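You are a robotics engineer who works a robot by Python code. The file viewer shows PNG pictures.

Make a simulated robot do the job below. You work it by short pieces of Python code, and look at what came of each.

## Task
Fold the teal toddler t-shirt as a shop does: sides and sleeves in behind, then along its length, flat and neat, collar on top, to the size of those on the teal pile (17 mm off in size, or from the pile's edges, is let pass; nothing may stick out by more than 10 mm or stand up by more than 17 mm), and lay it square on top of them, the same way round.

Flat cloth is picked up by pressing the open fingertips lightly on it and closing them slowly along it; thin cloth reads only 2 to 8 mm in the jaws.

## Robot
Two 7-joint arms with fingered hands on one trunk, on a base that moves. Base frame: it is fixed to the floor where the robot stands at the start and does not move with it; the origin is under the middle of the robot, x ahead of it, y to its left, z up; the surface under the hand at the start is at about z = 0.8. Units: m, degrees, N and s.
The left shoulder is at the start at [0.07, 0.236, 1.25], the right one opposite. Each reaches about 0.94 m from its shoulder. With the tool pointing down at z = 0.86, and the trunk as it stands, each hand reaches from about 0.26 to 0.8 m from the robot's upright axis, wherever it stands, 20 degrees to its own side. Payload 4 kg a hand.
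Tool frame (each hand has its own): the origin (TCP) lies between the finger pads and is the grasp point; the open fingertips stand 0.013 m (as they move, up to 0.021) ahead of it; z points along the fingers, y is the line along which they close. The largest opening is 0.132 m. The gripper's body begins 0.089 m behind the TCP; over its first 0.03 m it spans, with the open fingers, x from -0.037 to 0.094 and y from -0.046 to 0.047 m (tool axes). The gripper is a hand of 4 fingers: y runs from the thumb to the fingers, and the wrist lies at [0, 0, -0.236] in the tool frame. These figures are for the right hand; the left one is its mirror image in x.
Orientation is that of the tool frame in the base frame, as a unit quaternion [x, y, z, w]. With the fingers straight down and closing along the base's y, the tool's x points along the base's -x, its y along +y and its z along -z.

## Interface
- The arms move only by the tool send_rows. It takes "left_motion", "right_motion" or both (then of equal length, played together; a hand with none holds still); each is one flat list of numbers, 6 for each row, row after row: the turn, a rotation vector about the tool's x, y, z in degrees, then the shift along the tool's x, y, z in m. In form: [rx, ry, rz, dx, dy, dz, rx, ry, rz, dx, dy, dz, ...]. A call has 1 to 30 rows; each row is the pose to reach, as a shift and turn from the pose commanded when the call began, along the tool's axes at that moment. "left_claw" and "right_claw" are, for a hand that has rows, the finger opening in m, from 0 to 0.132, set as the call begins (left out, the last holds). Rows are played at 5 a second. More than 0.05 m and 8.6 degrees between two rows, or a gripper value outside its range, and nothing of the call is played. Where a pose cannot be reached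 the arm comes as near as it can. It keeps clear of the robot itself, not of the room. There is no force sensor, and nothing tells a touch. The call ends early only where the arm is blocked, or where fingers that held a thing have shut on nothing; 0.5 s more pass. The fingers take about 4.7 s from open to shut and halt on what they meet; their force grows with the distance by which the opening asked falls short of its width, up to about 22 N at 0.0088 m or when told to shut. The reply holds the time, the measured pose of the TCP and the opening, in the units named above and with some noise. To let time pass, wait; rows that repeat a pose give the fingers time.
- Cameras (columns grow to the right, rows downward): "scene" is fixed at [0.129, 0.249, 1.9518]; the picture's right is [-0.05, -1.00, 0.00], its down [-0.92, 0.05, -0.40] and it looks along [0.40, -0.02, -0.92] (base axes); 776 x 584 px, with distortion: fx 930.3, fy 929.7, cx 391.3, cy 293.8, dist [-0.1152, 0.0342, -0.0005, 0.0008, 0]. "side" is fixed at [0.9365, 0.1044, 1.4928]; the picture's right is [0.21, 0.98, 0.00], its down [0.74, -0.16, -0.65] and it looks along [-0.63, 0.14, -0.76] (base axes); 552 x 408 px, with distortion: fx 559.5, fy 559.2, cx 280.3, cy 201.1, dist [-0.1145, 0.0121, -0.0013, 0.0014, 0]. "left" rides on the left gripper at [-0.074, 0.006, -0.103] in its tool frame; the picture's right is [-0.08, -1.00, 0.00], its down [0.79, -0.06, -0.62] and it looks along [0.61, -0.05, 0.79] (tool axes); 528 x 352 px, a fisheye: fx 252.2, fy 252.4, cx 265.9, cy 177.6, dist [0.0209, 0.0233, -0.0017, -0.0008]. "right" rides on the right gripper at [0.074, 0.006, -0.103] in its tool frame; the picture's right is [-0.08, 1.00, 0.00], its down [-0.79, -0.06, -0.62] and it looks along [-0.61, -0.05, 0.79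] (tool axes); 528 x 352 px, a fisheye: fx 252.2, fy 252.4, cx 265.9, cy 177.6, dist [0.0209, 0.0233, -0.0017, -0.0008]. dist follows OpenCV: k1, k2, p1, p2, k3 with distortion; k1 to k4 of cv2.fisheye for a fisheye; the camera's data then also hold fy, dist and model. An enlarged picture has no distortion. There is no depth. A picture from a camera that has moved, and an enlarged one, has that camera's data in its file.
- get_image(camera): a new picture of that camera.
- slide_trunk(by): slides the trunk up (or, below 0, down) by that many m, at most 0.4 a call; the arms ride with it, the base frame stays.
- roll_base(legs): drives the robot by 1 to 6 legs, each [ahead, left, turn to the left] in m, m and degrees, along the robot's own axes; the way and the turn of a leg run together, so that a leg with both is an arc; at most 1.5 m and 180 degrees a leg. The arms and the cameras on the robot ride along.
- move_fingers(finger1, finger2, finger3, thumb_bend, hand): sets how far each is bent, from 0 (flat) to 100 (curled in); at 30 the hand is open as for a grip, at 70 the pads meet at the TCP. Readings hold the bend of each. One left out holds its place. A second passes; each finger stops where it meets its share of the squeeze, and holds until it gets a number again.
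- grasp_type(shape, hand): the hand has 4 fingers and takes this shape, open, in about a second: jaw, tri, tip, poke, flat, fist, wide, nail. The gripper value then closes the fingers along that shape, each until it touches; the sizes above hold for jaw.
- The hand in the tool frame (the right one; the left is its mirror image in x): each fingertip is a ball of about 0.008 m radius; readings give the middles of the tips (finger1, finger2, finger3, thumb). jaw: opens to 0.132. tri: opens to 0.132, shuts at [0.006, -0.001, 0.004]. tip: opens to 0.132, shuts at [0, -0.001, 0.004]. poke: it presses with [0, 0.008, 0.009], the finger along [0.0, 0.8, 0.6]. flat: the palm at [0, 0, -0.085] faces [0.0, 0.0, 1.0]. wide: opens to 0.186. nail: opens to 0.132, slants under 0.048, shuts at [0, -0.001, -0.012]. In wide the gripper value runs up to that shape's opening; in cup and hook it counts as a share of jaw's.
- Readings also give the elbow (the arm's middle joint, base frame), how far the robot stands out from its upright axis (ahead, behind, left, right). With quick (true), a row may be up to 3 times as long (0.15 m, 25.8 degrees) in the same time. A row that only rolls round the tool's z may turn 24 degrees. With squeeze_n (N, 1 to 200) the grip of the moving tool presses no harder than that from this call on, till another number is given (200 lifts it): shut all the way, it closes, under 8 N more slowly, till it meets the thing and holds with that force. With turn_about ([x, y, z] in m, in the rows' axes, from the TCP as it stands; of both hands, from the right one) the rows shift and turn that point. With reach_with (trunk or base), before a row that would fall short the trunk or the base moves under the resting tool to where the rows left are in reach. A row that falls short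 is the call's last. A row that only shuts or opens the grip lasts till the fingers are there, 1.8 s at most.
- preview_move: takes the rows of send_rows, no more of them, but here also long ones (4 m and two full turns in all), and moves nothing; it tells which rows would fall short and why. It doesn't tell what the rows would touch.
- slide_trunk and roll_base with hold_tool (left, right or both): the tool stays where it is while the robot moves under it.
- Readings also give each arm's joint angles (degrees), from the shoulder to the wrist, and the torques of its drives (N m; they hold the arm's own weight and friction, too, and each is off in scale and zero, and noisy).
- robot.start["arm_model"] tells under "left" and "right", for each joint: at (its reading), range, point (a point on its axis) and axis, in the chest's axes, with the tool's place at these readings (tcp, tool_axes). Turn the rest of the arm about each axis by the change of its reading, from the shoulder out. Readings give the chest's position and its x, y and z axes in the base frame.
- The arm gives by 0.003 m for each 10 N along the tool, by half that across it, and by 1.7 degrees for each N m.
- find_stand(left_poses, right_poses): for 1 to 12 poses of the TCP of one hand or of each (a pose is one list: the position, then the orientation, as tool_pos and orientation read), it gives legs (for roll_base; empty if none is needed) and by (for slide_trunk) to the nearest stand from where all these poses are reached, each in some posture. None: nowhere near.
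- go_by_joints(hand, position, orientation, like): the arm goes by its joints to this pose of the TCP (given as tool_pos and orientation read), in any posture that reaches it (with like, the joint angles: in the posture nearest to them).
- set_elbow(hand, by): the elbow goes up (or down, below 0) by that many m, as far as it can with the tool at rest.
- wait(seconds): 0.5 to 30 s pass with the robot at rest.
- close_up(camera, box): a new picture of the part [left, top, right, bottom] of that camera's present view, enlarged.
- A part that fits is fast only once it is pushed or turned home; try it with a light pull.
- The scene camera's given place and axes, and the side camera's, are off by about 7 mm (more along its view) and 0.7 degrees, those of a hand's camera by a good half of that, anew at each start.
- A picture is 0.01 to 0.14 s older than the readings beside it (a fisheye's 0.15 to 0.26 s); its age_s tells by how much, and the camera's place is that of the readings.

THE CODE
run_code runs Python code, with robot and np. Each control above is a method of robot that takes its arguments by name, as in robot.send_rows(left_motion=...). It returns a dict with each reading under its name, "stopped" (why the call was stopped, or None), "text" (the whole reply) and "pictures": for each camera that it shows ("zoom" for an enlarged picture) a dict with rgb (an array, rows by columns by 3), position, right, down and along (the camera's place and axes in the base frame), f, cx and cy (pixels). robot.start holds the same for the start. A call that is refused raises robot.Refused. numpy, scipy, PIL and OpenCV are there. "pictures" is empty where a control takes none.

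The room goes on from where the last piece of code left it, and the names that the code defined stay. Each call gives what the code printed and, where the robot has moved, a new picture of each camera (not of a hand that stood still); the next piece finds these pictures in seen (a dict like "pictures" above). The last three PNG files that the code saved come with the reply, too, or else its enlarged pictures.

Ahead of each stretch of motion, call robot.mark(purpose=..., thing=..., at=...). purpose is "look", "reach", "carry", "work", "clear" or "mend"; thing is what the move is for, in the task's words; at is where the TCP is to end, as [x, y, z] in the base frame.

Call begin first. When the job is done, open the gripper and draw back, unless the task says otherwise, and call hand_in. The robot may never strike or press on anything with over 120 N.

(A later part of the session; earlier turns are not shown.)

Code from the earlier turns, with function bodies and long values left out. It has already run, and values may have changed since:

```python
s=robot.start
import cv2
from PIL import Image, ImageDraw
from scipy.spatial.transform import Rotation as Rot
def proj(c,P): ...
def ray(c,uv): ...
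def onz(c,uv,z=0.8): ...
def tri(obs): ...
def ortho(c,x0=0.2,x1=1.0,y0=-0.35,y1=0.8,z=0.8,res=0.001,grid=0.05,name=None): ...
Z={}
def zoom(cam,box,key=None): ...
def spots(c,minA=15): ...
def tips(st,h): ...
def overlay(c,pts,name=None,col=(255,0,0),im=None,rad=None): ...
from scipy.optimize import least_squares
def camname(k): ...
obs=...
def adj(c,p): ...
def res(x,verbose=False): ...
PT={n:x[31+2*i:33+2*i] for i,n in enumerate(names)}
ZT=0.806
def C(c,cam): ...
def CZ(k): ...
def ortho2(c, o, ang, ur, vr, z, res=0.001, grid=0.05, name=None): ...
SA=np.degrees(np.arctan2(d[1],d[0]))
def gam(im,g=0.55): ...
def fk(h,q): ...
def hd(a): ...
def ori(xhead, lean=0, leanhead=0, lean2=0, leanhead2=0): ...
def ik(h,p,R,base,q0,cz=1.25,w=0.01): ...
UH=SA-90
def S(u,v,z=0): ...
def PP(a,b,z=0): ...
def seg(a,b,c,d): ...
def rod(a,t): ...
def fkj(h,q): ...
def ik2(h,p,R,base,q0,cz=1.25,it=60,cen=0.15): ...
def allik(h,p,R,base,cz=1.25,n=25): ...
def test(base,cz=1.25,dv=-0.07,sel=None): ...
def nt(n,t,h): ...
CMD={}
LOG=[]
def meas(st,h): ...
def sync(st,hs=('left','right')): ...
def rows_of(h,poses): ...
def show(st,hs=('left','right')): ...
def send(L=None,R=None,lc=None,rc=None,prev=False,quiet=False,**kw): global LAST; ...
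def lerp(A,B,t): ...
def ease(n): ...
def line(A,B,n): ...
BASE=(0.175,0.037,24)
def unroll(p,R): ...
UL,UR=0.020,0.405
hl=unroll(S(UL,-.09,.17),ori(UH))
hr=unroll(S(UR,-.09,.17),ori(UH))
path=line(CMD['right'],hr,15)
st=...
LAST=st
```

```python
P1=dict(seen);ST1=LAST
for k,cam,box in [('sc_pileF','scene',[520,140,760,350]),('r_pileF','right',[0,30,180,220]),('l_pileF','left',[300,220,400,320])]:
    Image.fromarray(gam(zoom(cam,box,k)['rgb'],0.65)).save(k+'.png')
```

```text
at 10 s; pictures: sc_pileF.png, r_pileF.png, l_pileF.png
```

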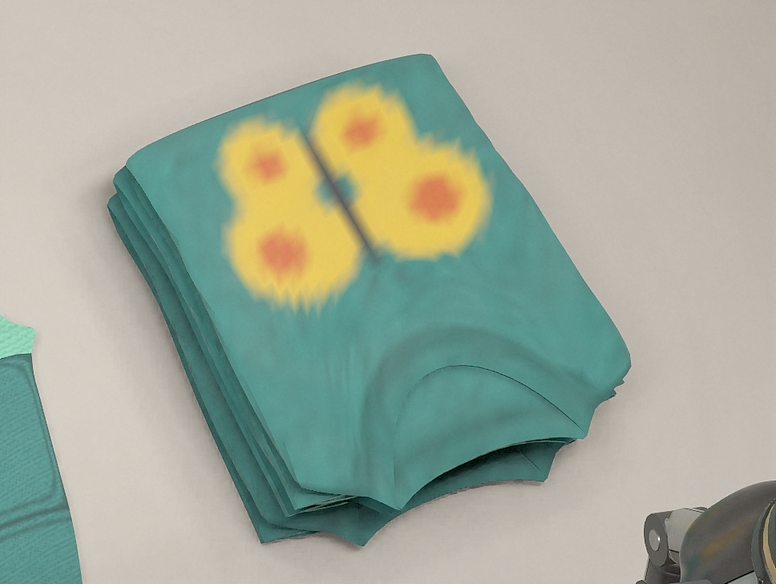

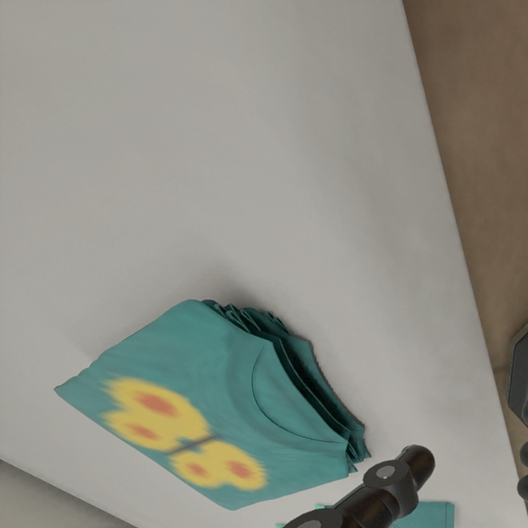

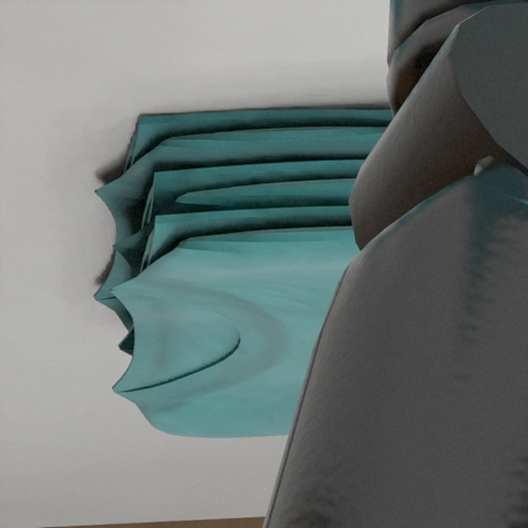

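```python
robot.mark(purpose='reach',thing='teal t-shirt, near side fold line',at=[float(v) for v in S(UR,-.09,.17)])
st=robot.roll_base(legs=[[0.18,0,24]]);LAST=st;print(st['text'])
# carry the commanded poses along with the base
sync(st)
def toS(p): d=np.array(p)-S(0,0);return np.array([d@hd(UH),d@hd(SA),d[2]])
print(toS(st['left_tool_pos']),toS(st['right_tool_pos']))
```

```text
time_s: 11.9
left_tool_pos: [0.4547, 0.3966, 0.9753]
left_orientation: [0.859, -0.512, 0.001, 0.002]
left_opening: 0.1318
left_shape: jaw
left_bend: [30.0, 30.0, 30.0, 30.0]
left_fingertips: [[-0.0228, 0.0737, 0.0051], [0.0006, 0.0741, 0.0042], [0.0234, 0.0732, 0.0043], [0.0001, -0.0756, 0.0039]]
left_joint angles: [120.8, 47.1, -118.9, 132.7, -72.0, 11.4, -3.4]
left_joint torques: [11.55, -3.4, 5.75, -1.83, 0.0, -0.09, -0.04]
left_elbow: [0.2569, 0.5891, 1.3681]
right_tool_pos: [0.6378, 0.056, 0.9758]
right_orientation: [0.86, -0.51, -0.002, 0.0]
right_opening: 0.044
right_shape: jaw
right_bend: [57.0, 57.0, 57.0, 57.0]
right_fingertips: [[0.0234, 0.0301, 0.0046], [-0.0004, 0.0297, 0.0051], [-0.0229, 0.0301, 0.0052], [0.0002, -0.0313, 0.0032]]
right_joint angles: [125.2, 34.9, -125.8, 126.4, -62.1, 14.8, -8.6]
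right_joint torques: [15.83, -0.5, 7.07, -1.16, 0.24, 0.01, 0.06]
right_elbow: [0.6411, -0.208, 1.4079]
trunk travel left (down, up): [-0.729, 0.211]
robot x, y, heading: [0.1738, 0.0356, 24.2]
stands out: [0.5, 0.29, 0.55, 0.49]
chest position: [0.1795, 0.0395, 1.2495]
chest axes: [[0.9138, 0.4063, -0.0034], [-0.4063, 0.9138, -0.0003], [0.003, 0.0017, 1.0]]
[ 0.0202 -0.0882  0.1693] [ 0.4069 -0.0905  0.1698]
at 12 s; pictures: scene, right, left, side
```

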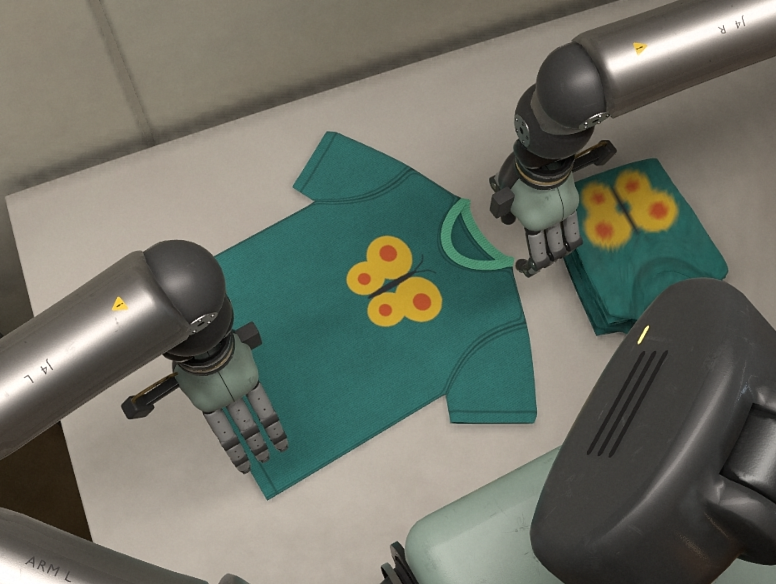

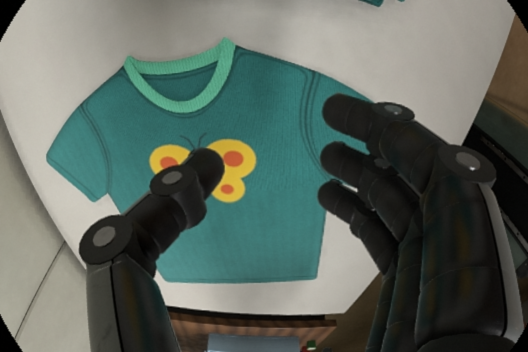

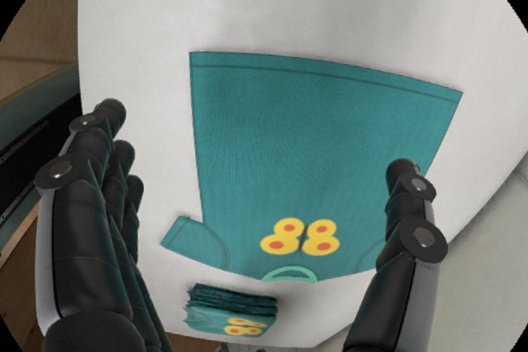

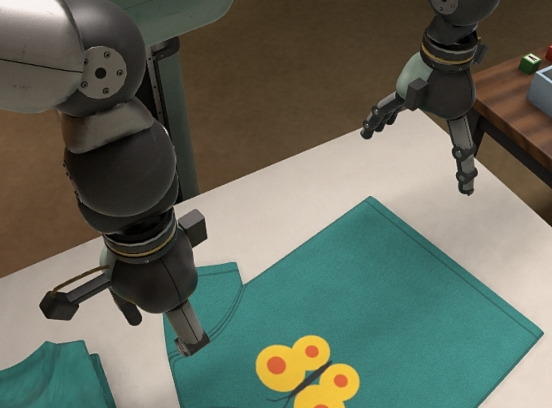

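```python
P2=dict(seen);ST2=LAST
V1=-0.090
Ro=ori(UH,1.3,SA)   # thumb side a little lower, so that all tips meet the cloth together
tl=(S(UL,V1,.032),Ro);tr=(S(UR,V1,.032),Ro)
robot.mark(purpose='reach',thing='teal t-shirt, near side fold line',at=[float(v) for v in tr[0]])
st=send(line(CMD['left'],tl,14),line(CMD['right'],tr,14),lc=0.044)
for h in('left','right'):print(np.array([toS(p) for p in tips(st,h)]))
```

```text
t 15.8 stopped None
left [0.4526 0.3952 0.8388] err mm [-0.4 -0.7  0.8] deg [ 0.2 -0.2 -0.2] open 0.0443 q [100.4, 44.1, -123.3, 124.5, -64.4, -7.2, -9.1] 
    tq [12.68, -0.88, 5.55, 0.66, -0.11, 0.15, -0.04] bend [57.0, 57.0, 57.0, 56.0] tipz [0.0055 0.0048 0.0045 0.0034]
right [0.6367 0.0581 0.8384] err mm [-0.7  0.2  0.4] deg [-0.  -0.2 -0. ] open 0.044 q [103.1, 32.7, -126.2, 117.7, -59.6, -2.2, -13.9] 
    tq [17.13, -0.14, 7.15, 0.82, 0.2, 0.16, 0.03] bend [57.0, 57.0, 57.0, 57.0] tipz [0.0046 0.0051 0.0052 0.0032]
[[-0.0033 -0.1202  0.0278]
 [ 0.0207 -0.1202  0.0285]
 [ 0.0431 -0.1208  0.0288]
 [ 0.0214 -0.0595  0.0289]]
[[ 0.4279 -0.1207  0.0284]
 [ 0.4041 -0.1203  0.0279]
 [ 0.3816 -0.1207  0.0277]
 [ 0.4047 -0.0593  0.0286]]
at 16 s; pictures: scene, right, left, side
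```

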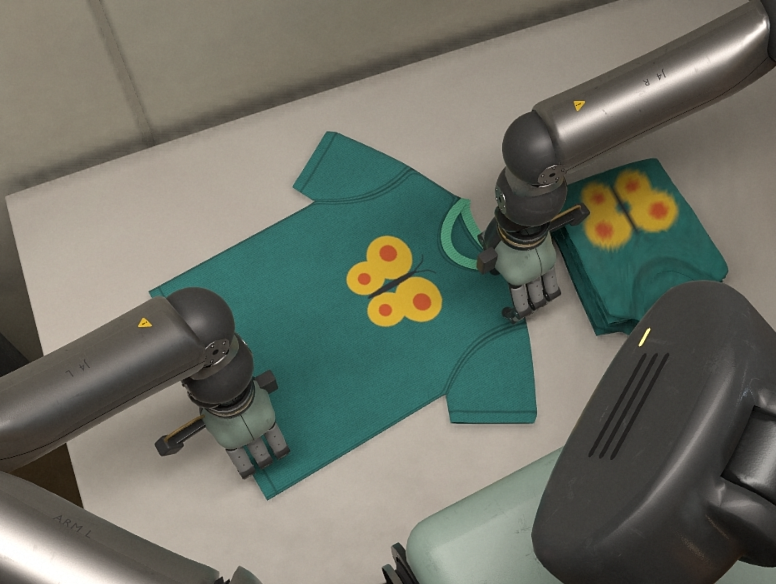

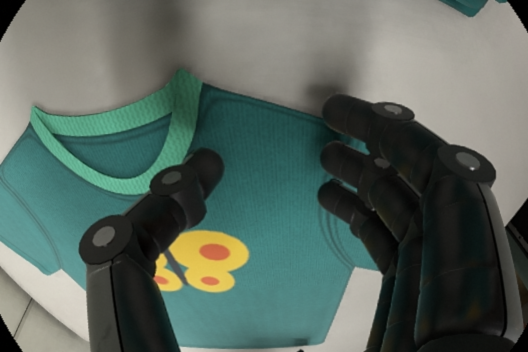

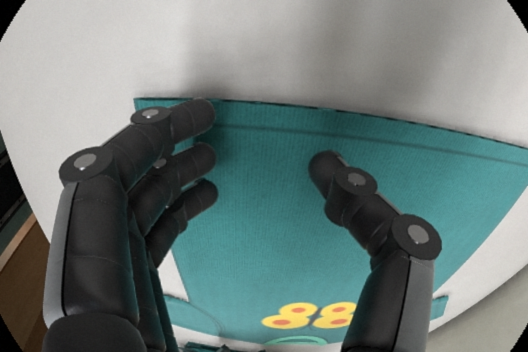

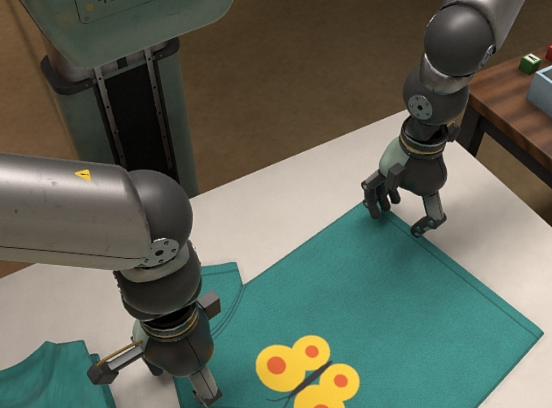

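```python
P3=dict(seen);ST3=LAST
def up2(c,name,k=2.0,g=0.6,pts=(),rad=None):
    im=cv2.resize(gam(c['rgb'],g),None,fx=k,fy=k,interpolation=cv2.INTER_CUBIC)
    for p in pts:
        uv=(proj(c,p)+0.5)*k-0.5;d=np.linalg.norm(np.array(p)-c['position'])
        if np.all(np.abs(uv)<5000): cv2.circle(im,(int(uv[0]*16),int(uv[1]*16)),int(16*(k*c['f']*rad/d if rad else 3)),(255,0,0),1,cv2.LINE_AA,4)
    if name: Image.fromarray(im).save(name)
    return im
up2(seen['right'],'a.png',2.5,pts=tips(LAST,'right'),rad=0.008);up2(seen['left'],'b.png',2.5,pts=tips(LAST,'left'),rad=0.008)
for h in('right','left'):
    print(h,spots(seen[h],8))
    for n,p in PT.items(): print('  ',n,np.round((proj(seen[h],[*p,ZT+0.0045])+.5)*2.5-.5))
```

```text
right [(array([214.2, 251.6]), 351, array([0.6309, 0.195 ])), (array([159.9, 279.5]), 52, array([0.6762, 0.2858])), (array([209.5, 280.5]), 80, array([0.6203, 0.255 ]))]
   bfFU [337. 614.]
   bfFL [418. 683.]
   bfNU [551. 613.]
   bfNL [539. 684.]
   hemN [813. 842.]
   hemF [383. 842.]
   pitN [886. 655.]
   slNl [958. 662.]
   slNt [1151.  495.]
   colF [119. 267.]
   colFi [172. 333.]
   tabNL [882. 890.]
   tabFL [228. 845.]
left [(array([297.9, 309.7]), 18, array([0.6382, 0.1909])), (array([338.2, 309.2]), 13, array([0.6917, 0.219 ])), (array([280.7, 321.9]), 29, array([0.6476, 0.1358])), (array([338.7, 321.2]), 19, array([0.7324, 0.181 ]))]
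   bfFU [854. 800.]
   bfFL [853. 769.]
   bfNU [713. 802.]
   bfNL [755. 771.]
   hemN [358. 262.]
   hemF [1363.  390.]
   pitN [483. 755.]
   slNl [412. 733.]
   slNt [363. 781.]
   colF [810. 862.]
   colFi [806. 855.]
   tabNL [  19. -533.]
   tabFL [1634.  272.]
at 16 s; pictures: a.png, b.png
```

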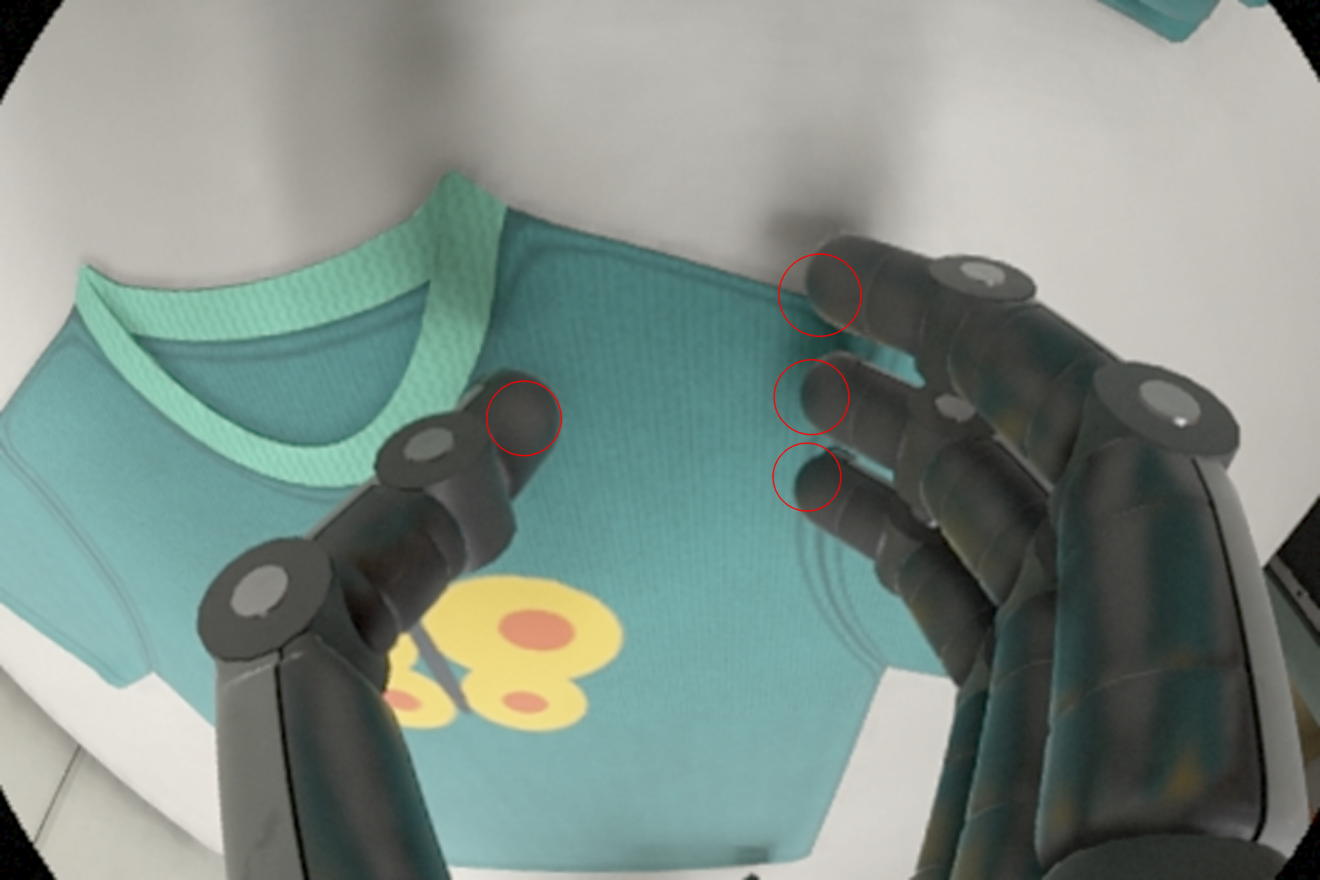

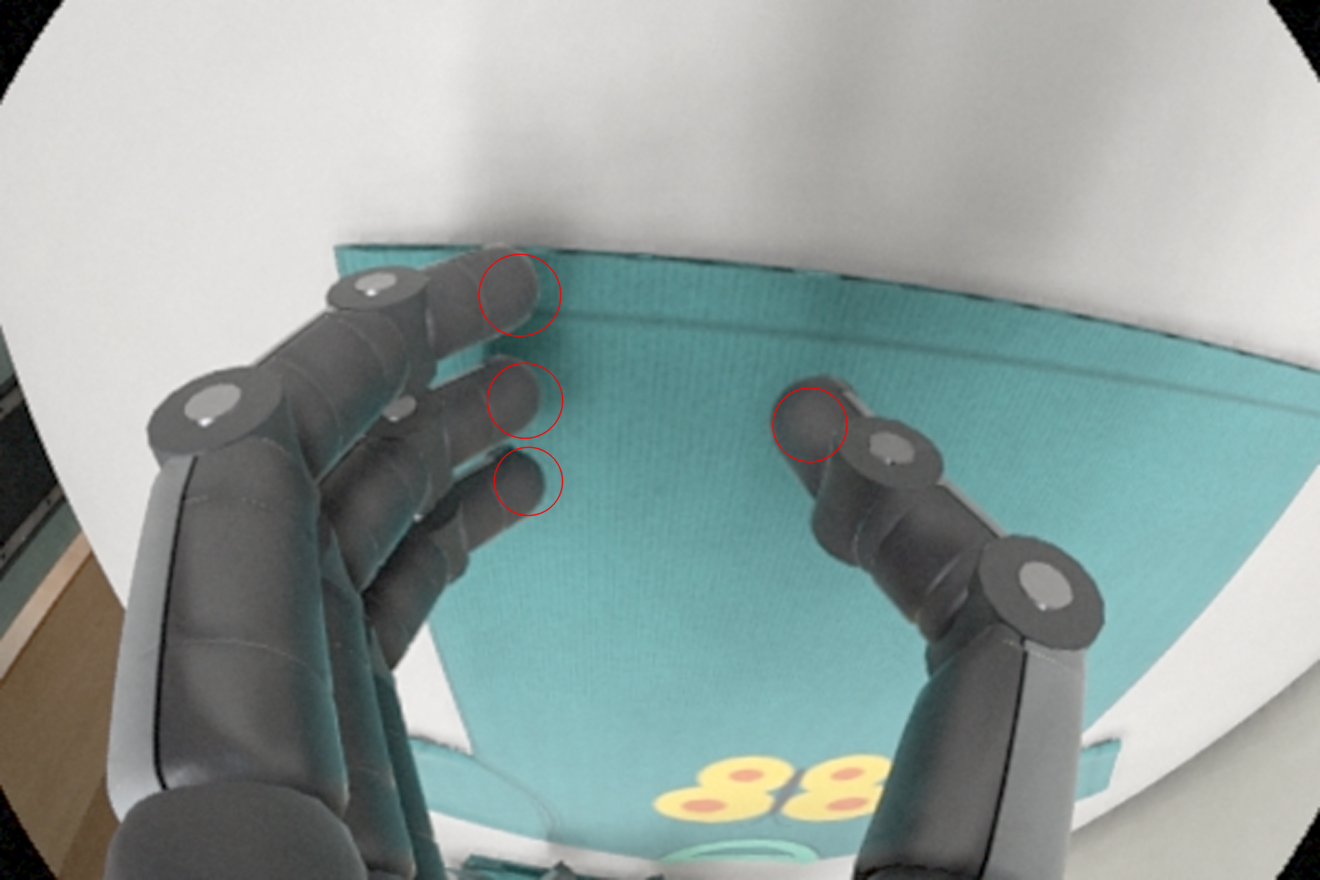

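```python
for nm,Pk in(('P1',P1),('P2',P2)):
  for h in('right','left'): print(nm,h,spots(Pk[h],8))
up2(P2['right'],'a.png',2.5);up2(P2['left'],'b.png',2.5);up2(P1['left'],'c.png',2.5)
```

```text
P1 right [(array([ 17.1, 124.4]), 103, array([ 0.8393, -0.1352])), (array([  9.8, 146.6]), 23, array([ 0.8932, -0.0952])), (array([ 56.7, 176.2]), 67, array([ 0.8011, -0.0271])), (array([ 33. , 175.6]), 19, array([ 0.8695, -0.0286])), (array([161.4, 259.3]), 25, array([0.6522, 0.1977]))]
P1 left [(array([467.3, 104.9]), 61, array([0.6798, 0.2434])), (array([434.4, 113.2]), 77, array([0.6294, 0.2164])), (array([472.3, 132.6]), 103, array([0.7177, 0.2068])), (array([423.6, 146.4]), 130, array([0.6385, 0.1644])), (array([ 22.4, 296.1]), 176, array([-0.6897, -0.8877])), (array([ 26.9, 300.7]), 9, array([-0.6988, -0.9465]))]
P2 right [(array([232.7, 158.3]), 235, array([0.6326, 0.1772])), (array([167.8, 162.1]), 138, array([0.7161, 0.2201])), (array([226.6, 188.7]), 80, array([0.6228, 0.2316]))]
P2 left [(array([289. , 227.5]), 40, array([0.6239, 0.2057])), (array([321.3, 228.9]), 36, array([0.6742, 0.2322])), (array([276. , 244.6]), 64, array([0.6327, 0.1538])), (array([323.4, 246.1]), 62, array([0.712, 0.196])), (array([234. , 330.5]), 10, array([ 0.807 , -0.3556]))]
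at 16 s; pictures: a.png, b.png, c.png
```

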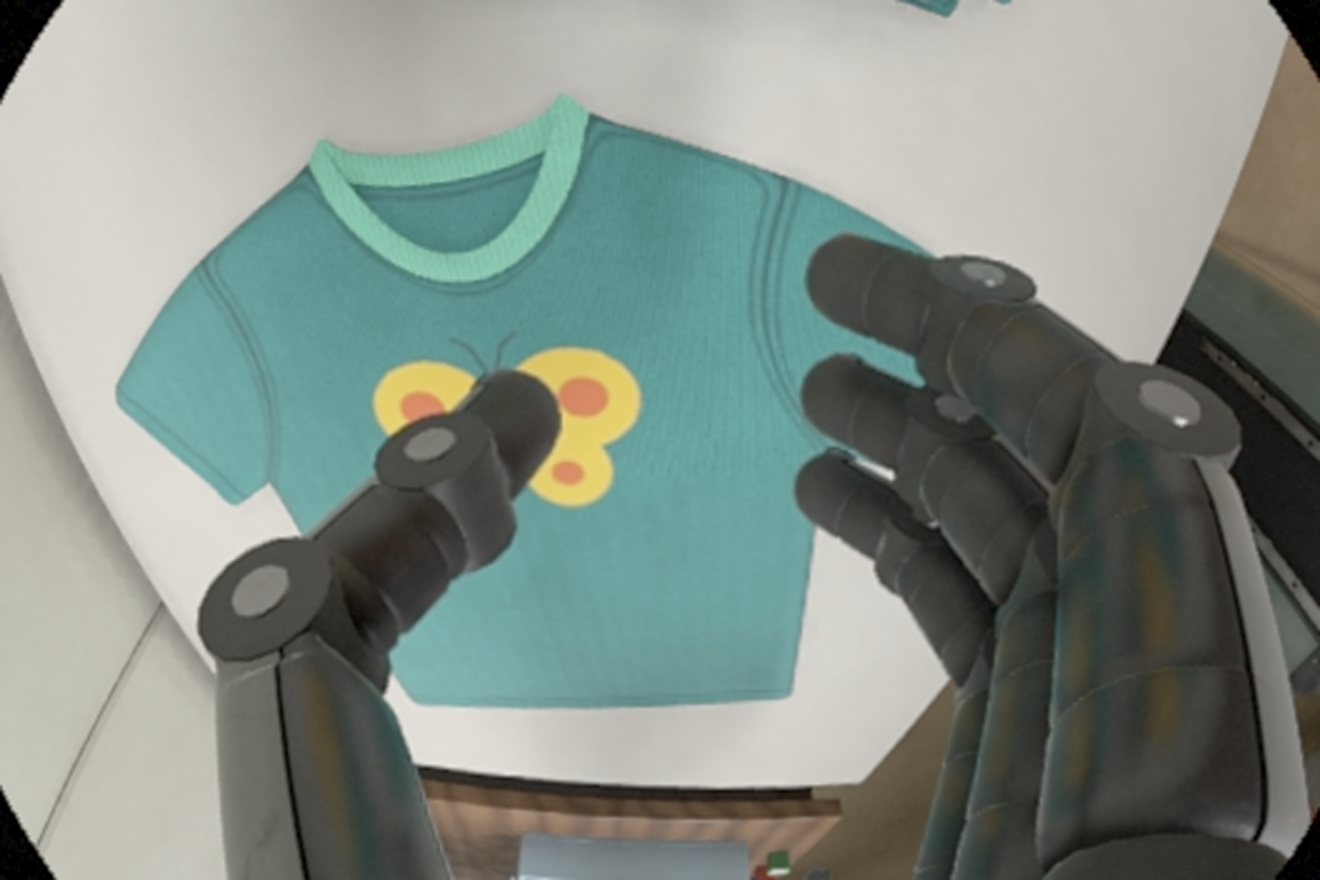

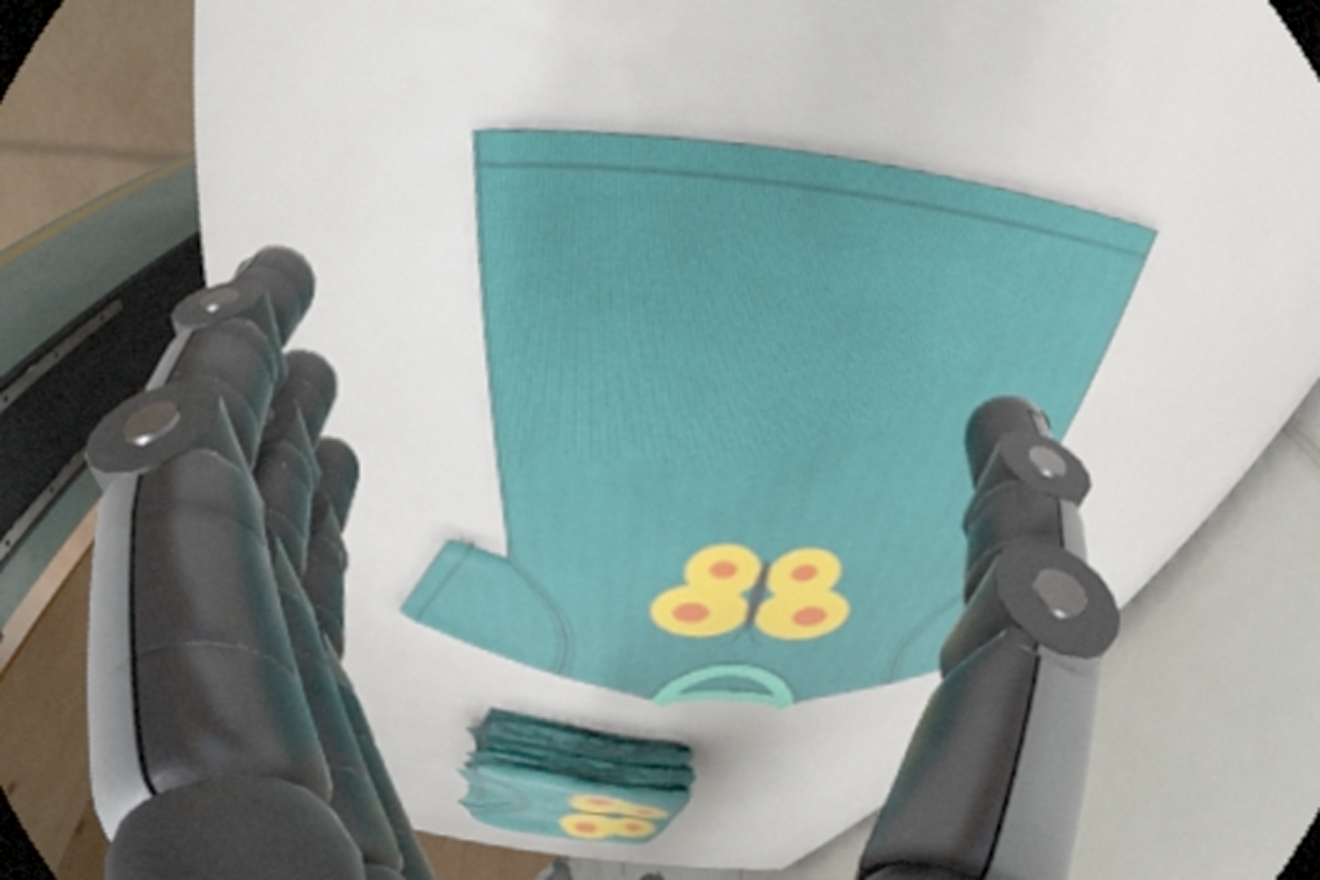

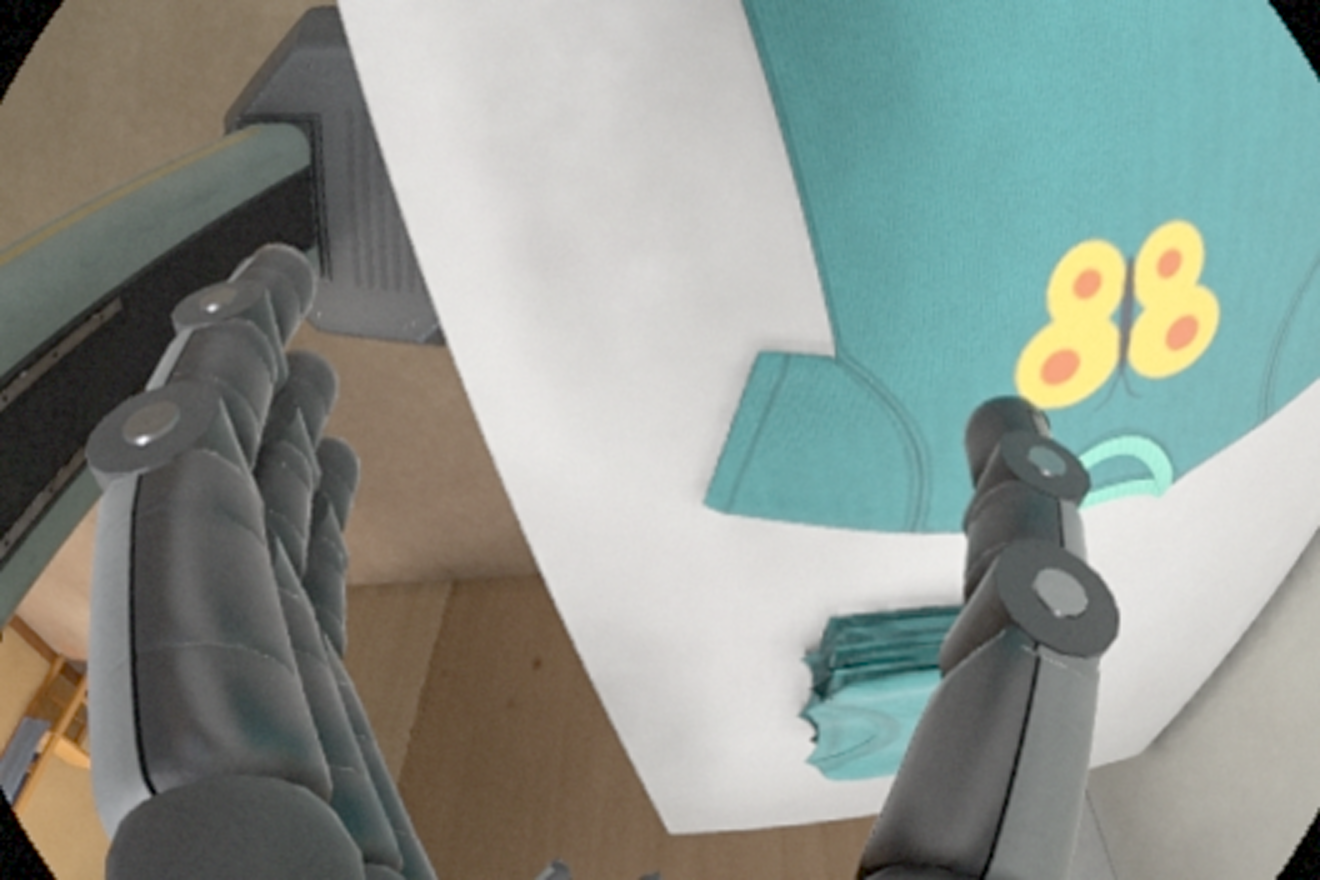

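```python
def u25(x,y): return ((x+.5)/2.5-.5,(y+.5)/2.5-.5)
ZC=0.8106
views={'right':[
 (s,[(Z[k],uv,n) for n in obs for k,uv in obs[n] if k.startswith('r_')]),
 (ST2,[(P2['right'],uv,n) for n,uv in [('bfNU',(232.7,158.3)),('bfNL',(226.6,188.7)),('colF',u25(324,139)),('colFi',u25(352,185)),('hemN',u25(792,696)),('hemF',u25(414,704)),('tabNL',u25(862,783))]]),
 (ST3,[(P3['right'],uv,n) for n,uv in [('bfNU',(214.2,251.6)),('bfNL',(209.5,280.5)),('colF',u25(84,265)),('colFi',u25(134,338)),('hemN',u25(809,856)),('pitN',u25(886,666))]])],
 'left':[
 (s,[(Z[k],uv,n) for n in obs for k,uv in obs[n] if k.startswith('l_')]),
 (ST1,[(P1['left'],uv,n) for n,uv in [('bfFL',(467.3,104.9)),('bfNL',(434.4,113.2)),('bfFU',(472.3,132.6)),('bfNU',(423.6,146.4)),('pitN',u25(836,356)),('slNl',u25(759,351)),('slNt',u25(705,503))]]),
 (ST2,[(P2['left'],uv,n) for n,uv in [('bfNL',(289,227.5)),('bfFL',(321.3,228.9)),('bfNU',(276,244.6)),('bfFU',(323.4,246.1)),('hemN',u25(474,130)),('hemF',u25(1158,231)),('slNl',u25(449,540)),('slNt',u25(402,608))]]),
 (ST3,[(P3['left'],uv,n) for n,uv in [('bfNL',(297.9,309.7)),('bfFL',(338.2,309.2)),('bfNU',(280.7,321.9)),('bfFU',(338.7,321.2)),('hemN',u25(335,245)),('pitN',u25(473,755))]])]}
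tipuv={'right':[u25(847,281),u25(838,394),u25(830,488),u25(522,410)],'left':[u25(498,287),u25(503,396),u25(511,483),u25(811,416)]}
def mount(c,m,off=np.zeros(3),rot=np.zeros(3)):
    # m is given in the camera's own axes (valid for the plain picture and its zooms via the tool frame)
    return adj(c,np.r_[m[:3]+off,m[3:]+rot])
def HC(c,st,h,m=None,off=None,rot=np.zeros(3)):
    m=MNT[h] if m is None else m;off=OFF[h] if off is None else off
    R=Rot.from_quat(st[h+'_orientation']);return adj(c,np.r_[R.apply(m[:3])+off,R.apply(m[3:])+rot])
MNT={};OFF={}
for h in views:
    def f(x,vb=False):
        out=[]
        for i,(st_,ob) in enumerate(views[h]):
            o=x[6:9]+x[9+6*i:12+6*i];ro=x[12+6*i:15+6*i]
            for c,uv,n in ob:
                P=np.r_[PT[n],ZC-(0.003 if n.startswith('tab') else 0)];cc=HC(c,st_,h,x[:6],o,ro);d=np.linalg.norm(P-cc['position']);e=(proj(cc,P)-uv)/c['f']*d
                out+=list(e/(0.0007 if n.startswith('bf') else 0.003 if n.startswith('tab') else 0.0015))
                if vb and np.abs(e).max()>0.0015:print('  ',i,n,np.round(e*1000,1))
            sg=0.003 if i==0 else 0.001
            out+=list(x[9+6*i:12+6*i]/sg)+list(ro/np.radians(0.3 if i==0 else 0.15))
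        cc=HC(P3[h],ST3,h,x[:6],np.zeros(3))
        for P,uv in zip(tips(ST3,h),tipuv[h]):
            e=(proj(cc,P)-uv)/cc['f']*0.13;out+=list(e/0.003)
            if vb:print('   tip',np.round(e*1000,1))
        return np.r_[out,x[:3]/0.003,x[3:6]/np.radians(0.6),x[6:9]/0.004]
    so=least_squares(f,np.zeros(9+6*len(views[h])),x_scale=0.001);f(so.x,True);x=so.x
    MNT[h]=x[:6];OFF[h]=x[6:9]+x[-6:-3]
    print(h,'mount',x[:3],np.degrees(x[3:6]),'off',x[6:9],'last',OFF[h],'in u,v',OFF[h]@hd(UH),OFF[h]@hd(SA));print(x[9:].reshape(-1,6))
```

```text
1 hemF [-0.1 -2.9]
   2 pitN [0.3 2.8]
   tip [-1.9  0. ]
   tip [-2.2 -0.7]
   tip [-1.9 -2.6]
   tip [0.1 0.4]
right mount [-0.0057 -0.0017  0.0053] [ 0.1884  0.268  -0.0491] off [-0.0031 -0.0018 -0.0038] last [-0.0038 -0.0024 -0.0042] in u,v 0.00030862721330064555 -0.004454861760793648
[[ 0.0043 -0.0011  0.0006 -0.0123 -0.0048 -0.003 ]
 [-0.      0.0006  0.0001 -0.0013  0.0006 -0.0006]
 [-0.0006 -0.0006 -0.0004 -0.0013  0.0018  0.0016]]
   0 pitN [1.9 0.6]
   0 tabNL [1.8 1. ]
   1 slNt [-1.6  1.5]
   2 hemF [-0.8  1.6]
   2 slNl [ 0.8 -2.2]
   2 slNt [-2.8  2.4]
   tip [ 1.1 -1.2]
   tip [ 1.3 -1. ]
   tip [ 0.5 -1.8]
   tip [-1.6  0.4]
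left mount [ 0.0033 -0.0024  0.0029] [-0.17    0.1955 -0.3826] off [ 0.0018  0.0008 -0.0001] last [ 0.0017  0.0005 -0.0008] in u,v 0.0003927765063492102 0.0017186268806755785
[[-0.002   0.0013  0.      0.0028  0.0034  0.0017]
 [-0.0003 -0.0002  0.0008 -0.0012 -0.0009 -0.0012]
 [ 0.0008  0.0003 -0.0001 -0.0001 -0.0005  0.0013]
 [-0.0001 -0.0003 -0.0007  0.0012  0.0016 -0.0002]]
at 16 s; pictures: none, as the robot has not moved
```

```python
def G(h,p,R): return (np.array(p)-OFF[h],R)   # true place -> told place
def force(st,st0,h):
    q=st[h+'_joint angles'];J=fkj(h,q)[3];dt=np.array(st[h+'_joint torques'])-np.array(st0[h+'_joint torques'])
    F=-np.linalg.lstsq(J[:3,:6].T,dt[:6],rcond=None)[0]
    return F
robot.mark(purpose='reach',thing='teal t-shirt, near side fold line',at=[float(v) for v in S(UR,V1,.014)])
hist=[]
def down(zl,zr,n=1):
    a=G('left',S(UL,V1,zl),Ro);b=G('right',S(UR,V1,zr),Ro)
    st=send(line(CMD['left'],a,n),line(CMD['right'],b,n),quiet=True);hist.append(st)
    for h in('left','right'):
        print(h,'%.4f'%(zl if h=='left' else zr),'err',np.round((meas(st,h)[0]-CMD[h][0])*1000,1),'F',np.round(force(st,hist[0],h),1),st[h+'_joint torques'],st[h+'_opening'],np.array(st[h+'_fingertips'])[:,2])
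    return st
down(0.0205,0.0205,3);down(0.018,0.018);st=down(0.016,0.016)
```

```text
left 0.0205 err [-0.7 -1.3  1. ] F [-0. -0. -0.] [12.02, -1.79, 5.37, 0.37, 0.15, -0.06, -0.12] 0.0443 [0.0055 0.0048 0.0045 0.0034]
right 0.0205 err [-1.2  0.4  0.2] F [-0. -0. -0.] [17.32, 0.31, 7.28, 0.9, 0.23, 0.05, -0.04] 0.044 [0.0046 0.0051 0.0052 0.0032]
left 0.0180 err [-0.1  0.1  0.4] F [ 0.6 -0.2 -1.4] [12.23, -1.67, 5.47, 0.65, 0.12, 0.09, -0.09] 0.0443 [0.0055 0.0048 0.0045 0.0034]
right 0.0180 err [ 0.1  1.1 -0.2] F [ 1.1  0.6 -2.2] [17.78, 0.6, 7.17, 1.53, 0.29, 0.04, 0.03] 0.044 [0.0046 0.0051 0.0052 0.0032]
left 0.0160 err [-0.3 -0.6  1. ] F [ 0.5 -0.3 -1.3] [12.24, -1.57, 5.42, 0.62, 0.14, -0.06, -0.1] 0.0443 [0.0055 0.0048 0.0045 0.0034]
right 0.0160 err [-0.2  0.6  0.2] F [ 0.2 -0.2  0.7] [17.06, 0.08, 6.97, 1.06, 0.33, 0.07, -0.02] 0.044 [0.0046 0.0051 0.0052 0.0032]
at 18 s; pictures: scene, right, left, side
```

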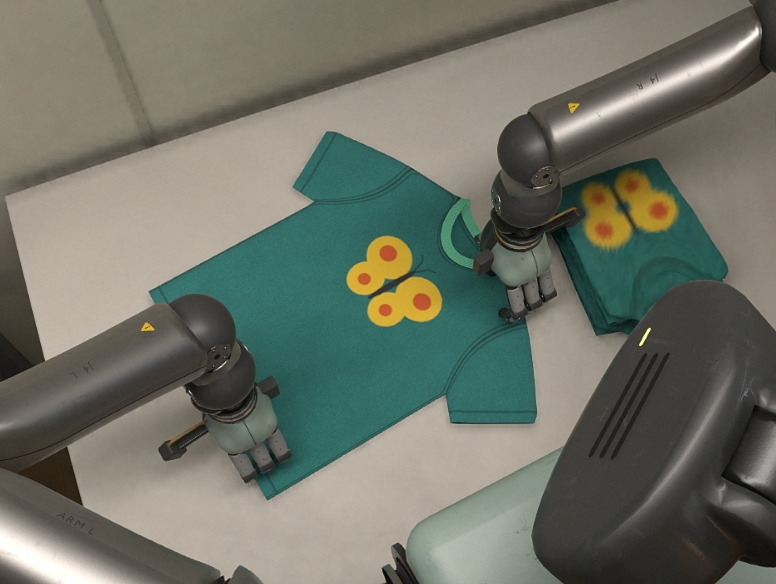

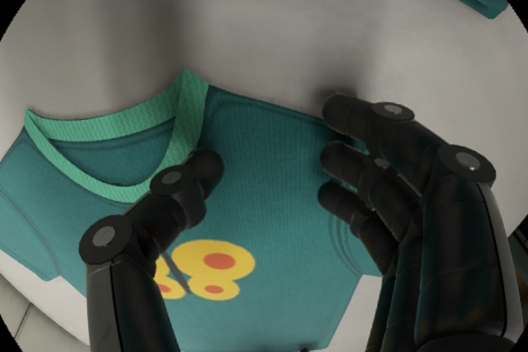

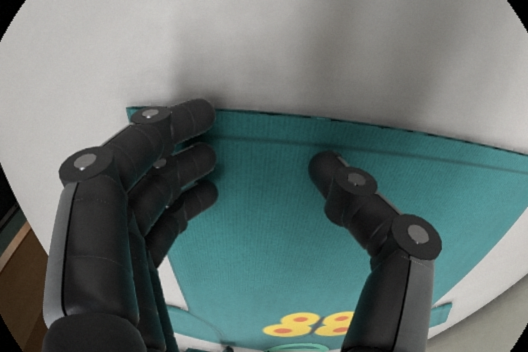

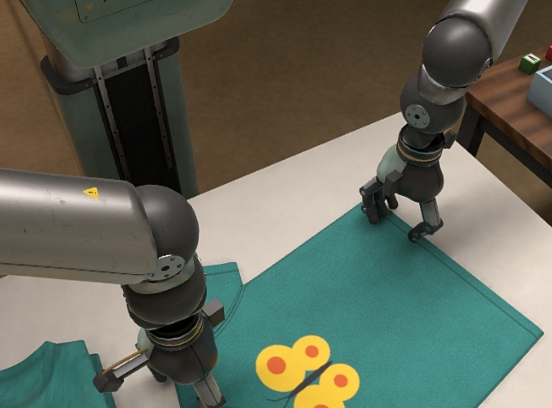

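```python
zz={'left':0.016,'right':0.016};done={'left':False,'right':False}
for i in range(4):
    for h in zz:
        if not done[h]: zz[h]-=0.002
    st=down(zz['left'],zz['right'])
    for h in zz:
        if force(st,hist[0],h)[2]>2.5: done[h]=True
    if all(done.values()):break
print(zz,done)
```

```text
left 0.0140 err [-0.3 -0.9  1.2] F [ 1.  -0.7 -2.5] [12.37, -1.36, 5.43, 0.87, 0.04, 0.0, -0.06] 0.0443 [0.0055 0.0048 0.0045 0.0034]
right 0.0140 err [-0.5  0.9  0.1] F [ 0.2 -0.3  0.8] [16.91, 0.19, 7.21, 1.02, 0.26, 0.11, 0.04] 0.044 [0.0046 0.0051 0.0052 0.0032]
left 0.0120 err [-0.8 -0.9  1.1] F [ 1.2 -0.2 -2.2] [12.22, -1.67, 5.44, 1.09, 0.08, -0.07, -0.02] 0.0443 [0.0055 0.0048 0.0045 0.0034]
right 0.0120 err [-0.6  0.7  0.5] F [ 0.7  0.1 -0.5] [17.28, 0.3, 7.1, 1.3, 0.3, 0.1, 0.01] 0.044 [0.0046 0.0051 0.0052 0.0032]
left 0.0100 err [-0.4 -1.   1. ] F [ 0.4 -0.2 -0.6] [11.88, -1.44, 5.54, 0.46, 0.06, 0.13, -0.03] 0.0443 [0.0055 0.0048 0.0045 0.0034]
right 0.0100 err [-0.2  0.7  0.4] F [ 0.5 -0.5  0.4] [16.87, 0.29, 7.37, 1.18, 0.34, 0.2, -0.03] 0.044 [0.0046 0.0051 0.0052 0.0032]
left 0.0080 err [-0.6 -0.8  2.3] F [ 1.2 -1.6  0.4] [11.31, -0.72, 4.46, 0.61, 0.04, 0.16, -0.09] 0.0443 [0.0055 0.0048 0.0045 0.0034]
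right 0.0080 err [-0.7  0.3  1. ] F [ 1.2  0.6 -0.4] [17.04, 0.61, 6.67, 1.55, 0.3, 0.1, 0.01] 0.044 [0.0046 0.0051 0.0052 0.0032]
{'left': 0.008, 'right': 0.008} {'left': False, 'right': False}
at 20 s; pictures: scene, right, left, side
```

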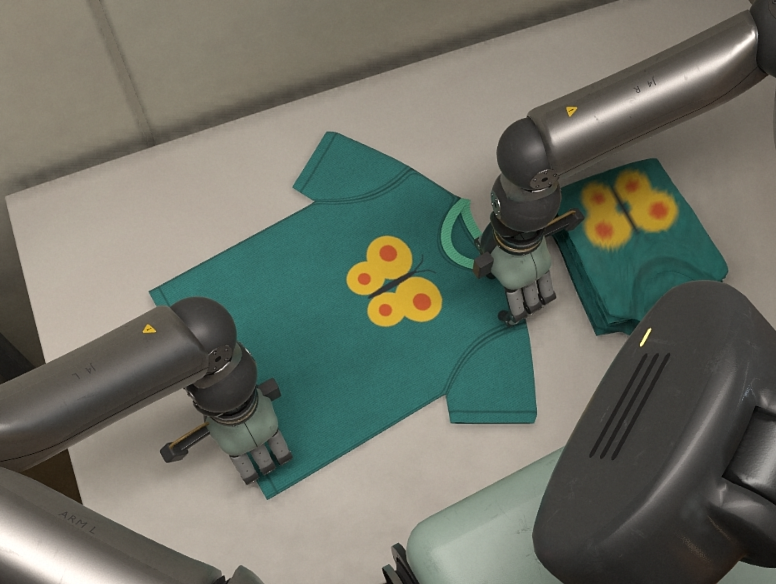

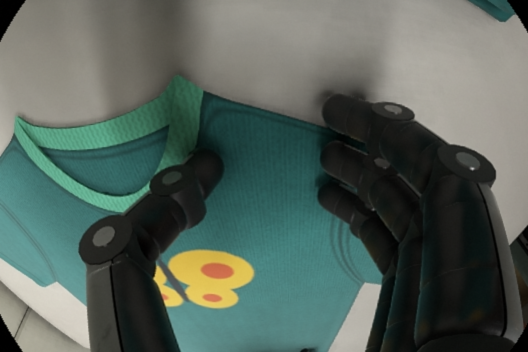

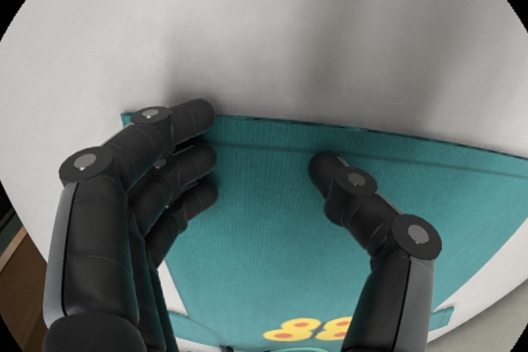

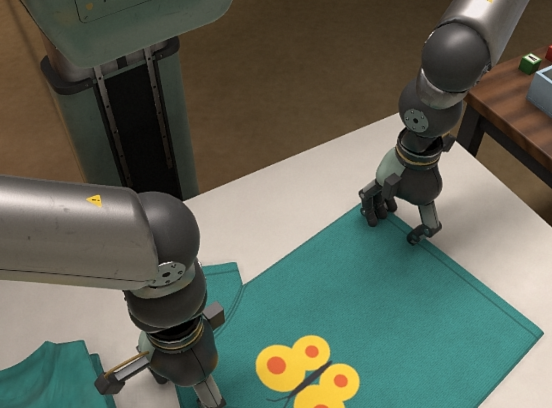

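```python
for h in('left','right'):
    q=LAST[h+'_joint angles'];J=fkj(h,q)[3];print(h,q);print(np.round(J[:3],2))
    print(np.array([st_[h+'_tool_pos'] for st_ in hist])[:,2], LAST[h+'_fingertips'])
print([st_['chest position'] for st_ in hist])
a=zoom('side',[345,170,465,260]);b=zoom('left',[130,60,400,260]);c=zoom('right',[130,60,400,260])
Image.fromarray(gam(a['rgb'])).save('a.png');Image.fromarray(np.hstack([gam(b['rgb']),gam(c['rgb'])])).save('b.png')
```

```text
left [97.3, 43.6, -124.1, 122.7, -62.4, -9.9, -10.6]
[[ 0.43  0.02  0.29 -0.39  0.08 -0.23  0.  ]
 [-0.    0.27 -0.34 -0.17 -0.3  -0.06 -0.  ]
 [ 0.33  0.    0.24  0.04 -0.    0.   -0.  ]]
[0.8283 0.8252 0.8238 0.822  0.8199 0.8178 0.8171] [[-0.0236, 0.0295, 0.0055], [0.0004, 0.0294, 0.0048], [0.0228, 0.0299, 0.0045], [0.0009, -0.0313, 0.0034]]
right [99.1, 32.5, -125.0, 114.8, -59.7, -4.2, -16.0]
[[ 0.43  0.07  0.22 -0.42  0.06 -0.23  0.  ]
 [-0.   -0.29  0.4   0.13  0.31  0.05 -0.  ]
 [ 0.36  0.01  0.25  0.01 -0.    0.   -0.  ]]
[0.8309 0.828  0.8264 0.8243 0.8227 0.8206 0.8192] [[0.0234, 0.0301, 0.0046], [-0.0004, 0.0297, 0.0051], [-0.0229, 0.0301, 0.0052], [0.0002, -0.0313, 0.0032]]
[[0.1796, 0.0393, 1.2491], [0.1798, 0.0393, 1.249], [0.1797, 0.0392, 1.249], [0.1797, 0.0392, 1.249], [0.1797, 0.0393, 1.249], [0.1796, 0.0391, 1.249], [0.1792, 0.0389, 1.2491]]
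at 20 s; pictures: a.png, b.png
```

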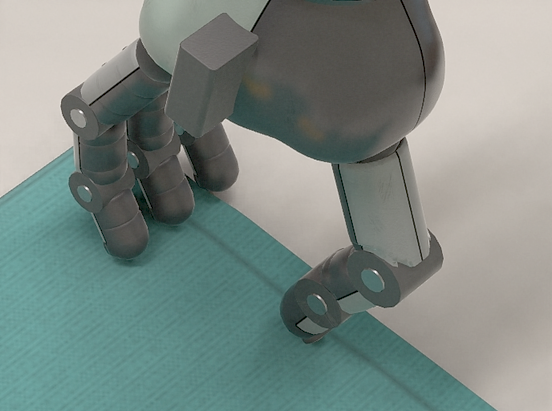

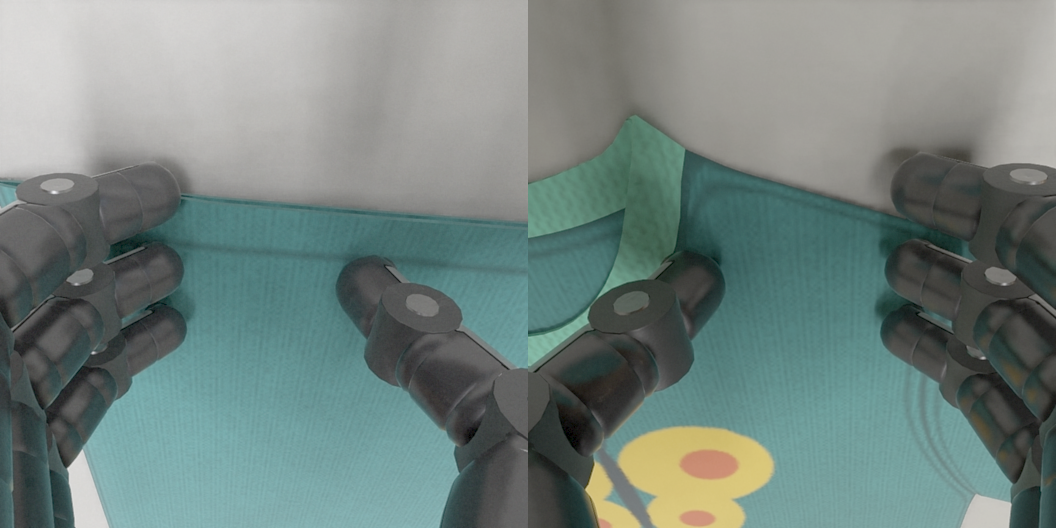

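```python
robot.mark(purpose='work',thing='teal t-shirt, pinch the near side fold line',at=[float(v) for v in S(UR,V1,.008)])
a=G('left',S(UL,V1,0.008),Ro);b=G('right',S(UR,V1,0.0075),Ro)
st=send([a]*9,[b]*9,lc=0,rc=0)
print(st['left_fingertips'],st['right_fingertips'])
a=zoom('side',[345,170,465,260]);b=zoom('left',[130,60,400,260]);c=zoom('right',[130,60,400,260])
Image.fromarray(gam(a['rgb'])).save('a.png');Image.fromarray(np.hstack([gam(b['rgb']),gam(c['rgb'])])).save('b.png')
```

```text
t 24.6 stopped None
left [0.4513 0.3942 0.8179] err mm [-0.  -1.2  3.1] deg [ 0.1 -0.2 -0.2] open 0.0 q [97.4, 43.5, -124.0, 122.6, -62.5, -9.7, -10.7] 
    tq [10.44, -0.79, 3.8, 0.7, -0.48, 0.21, -0.04] bend [78.0, 69.0, 75.0, 69.0] tipz [-0.0002  0.0065  0.0018  0.0033]
right [0.6406 0.0618 0.8196] err mm [-0.6  1.5  1.9] deg [ 0.2 -0.3  0.1] open 0.0 q [99.1, 32.4, -124.9, 114.7, -59.7, -4.1, -16.1] 
    tq [15.65, 0.72, 5.5, 1.44, -0.12, 0.18, 0.04] bend [77.0, 69.0, 75.0, 70.0] tipz [-0.0001  0.0071  0.0028  0.0039]
[[-0.0233, -0.0094, -0.0002], [-0.0011, 0.0088, 0.0065], [0.0233, -0.0027, 0.0018], [0.0, -0.0101, 0.0033]] [[0.0237, -0.0078, -0.0001], [0.0002, 0.0092, 0.0071], [-0.0228, -0.0035, 0.0028], [-0.0008, -0.0083, 0.0039]]
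at 25 s; pictures: scene, right, left, side, a.png, b.png
```

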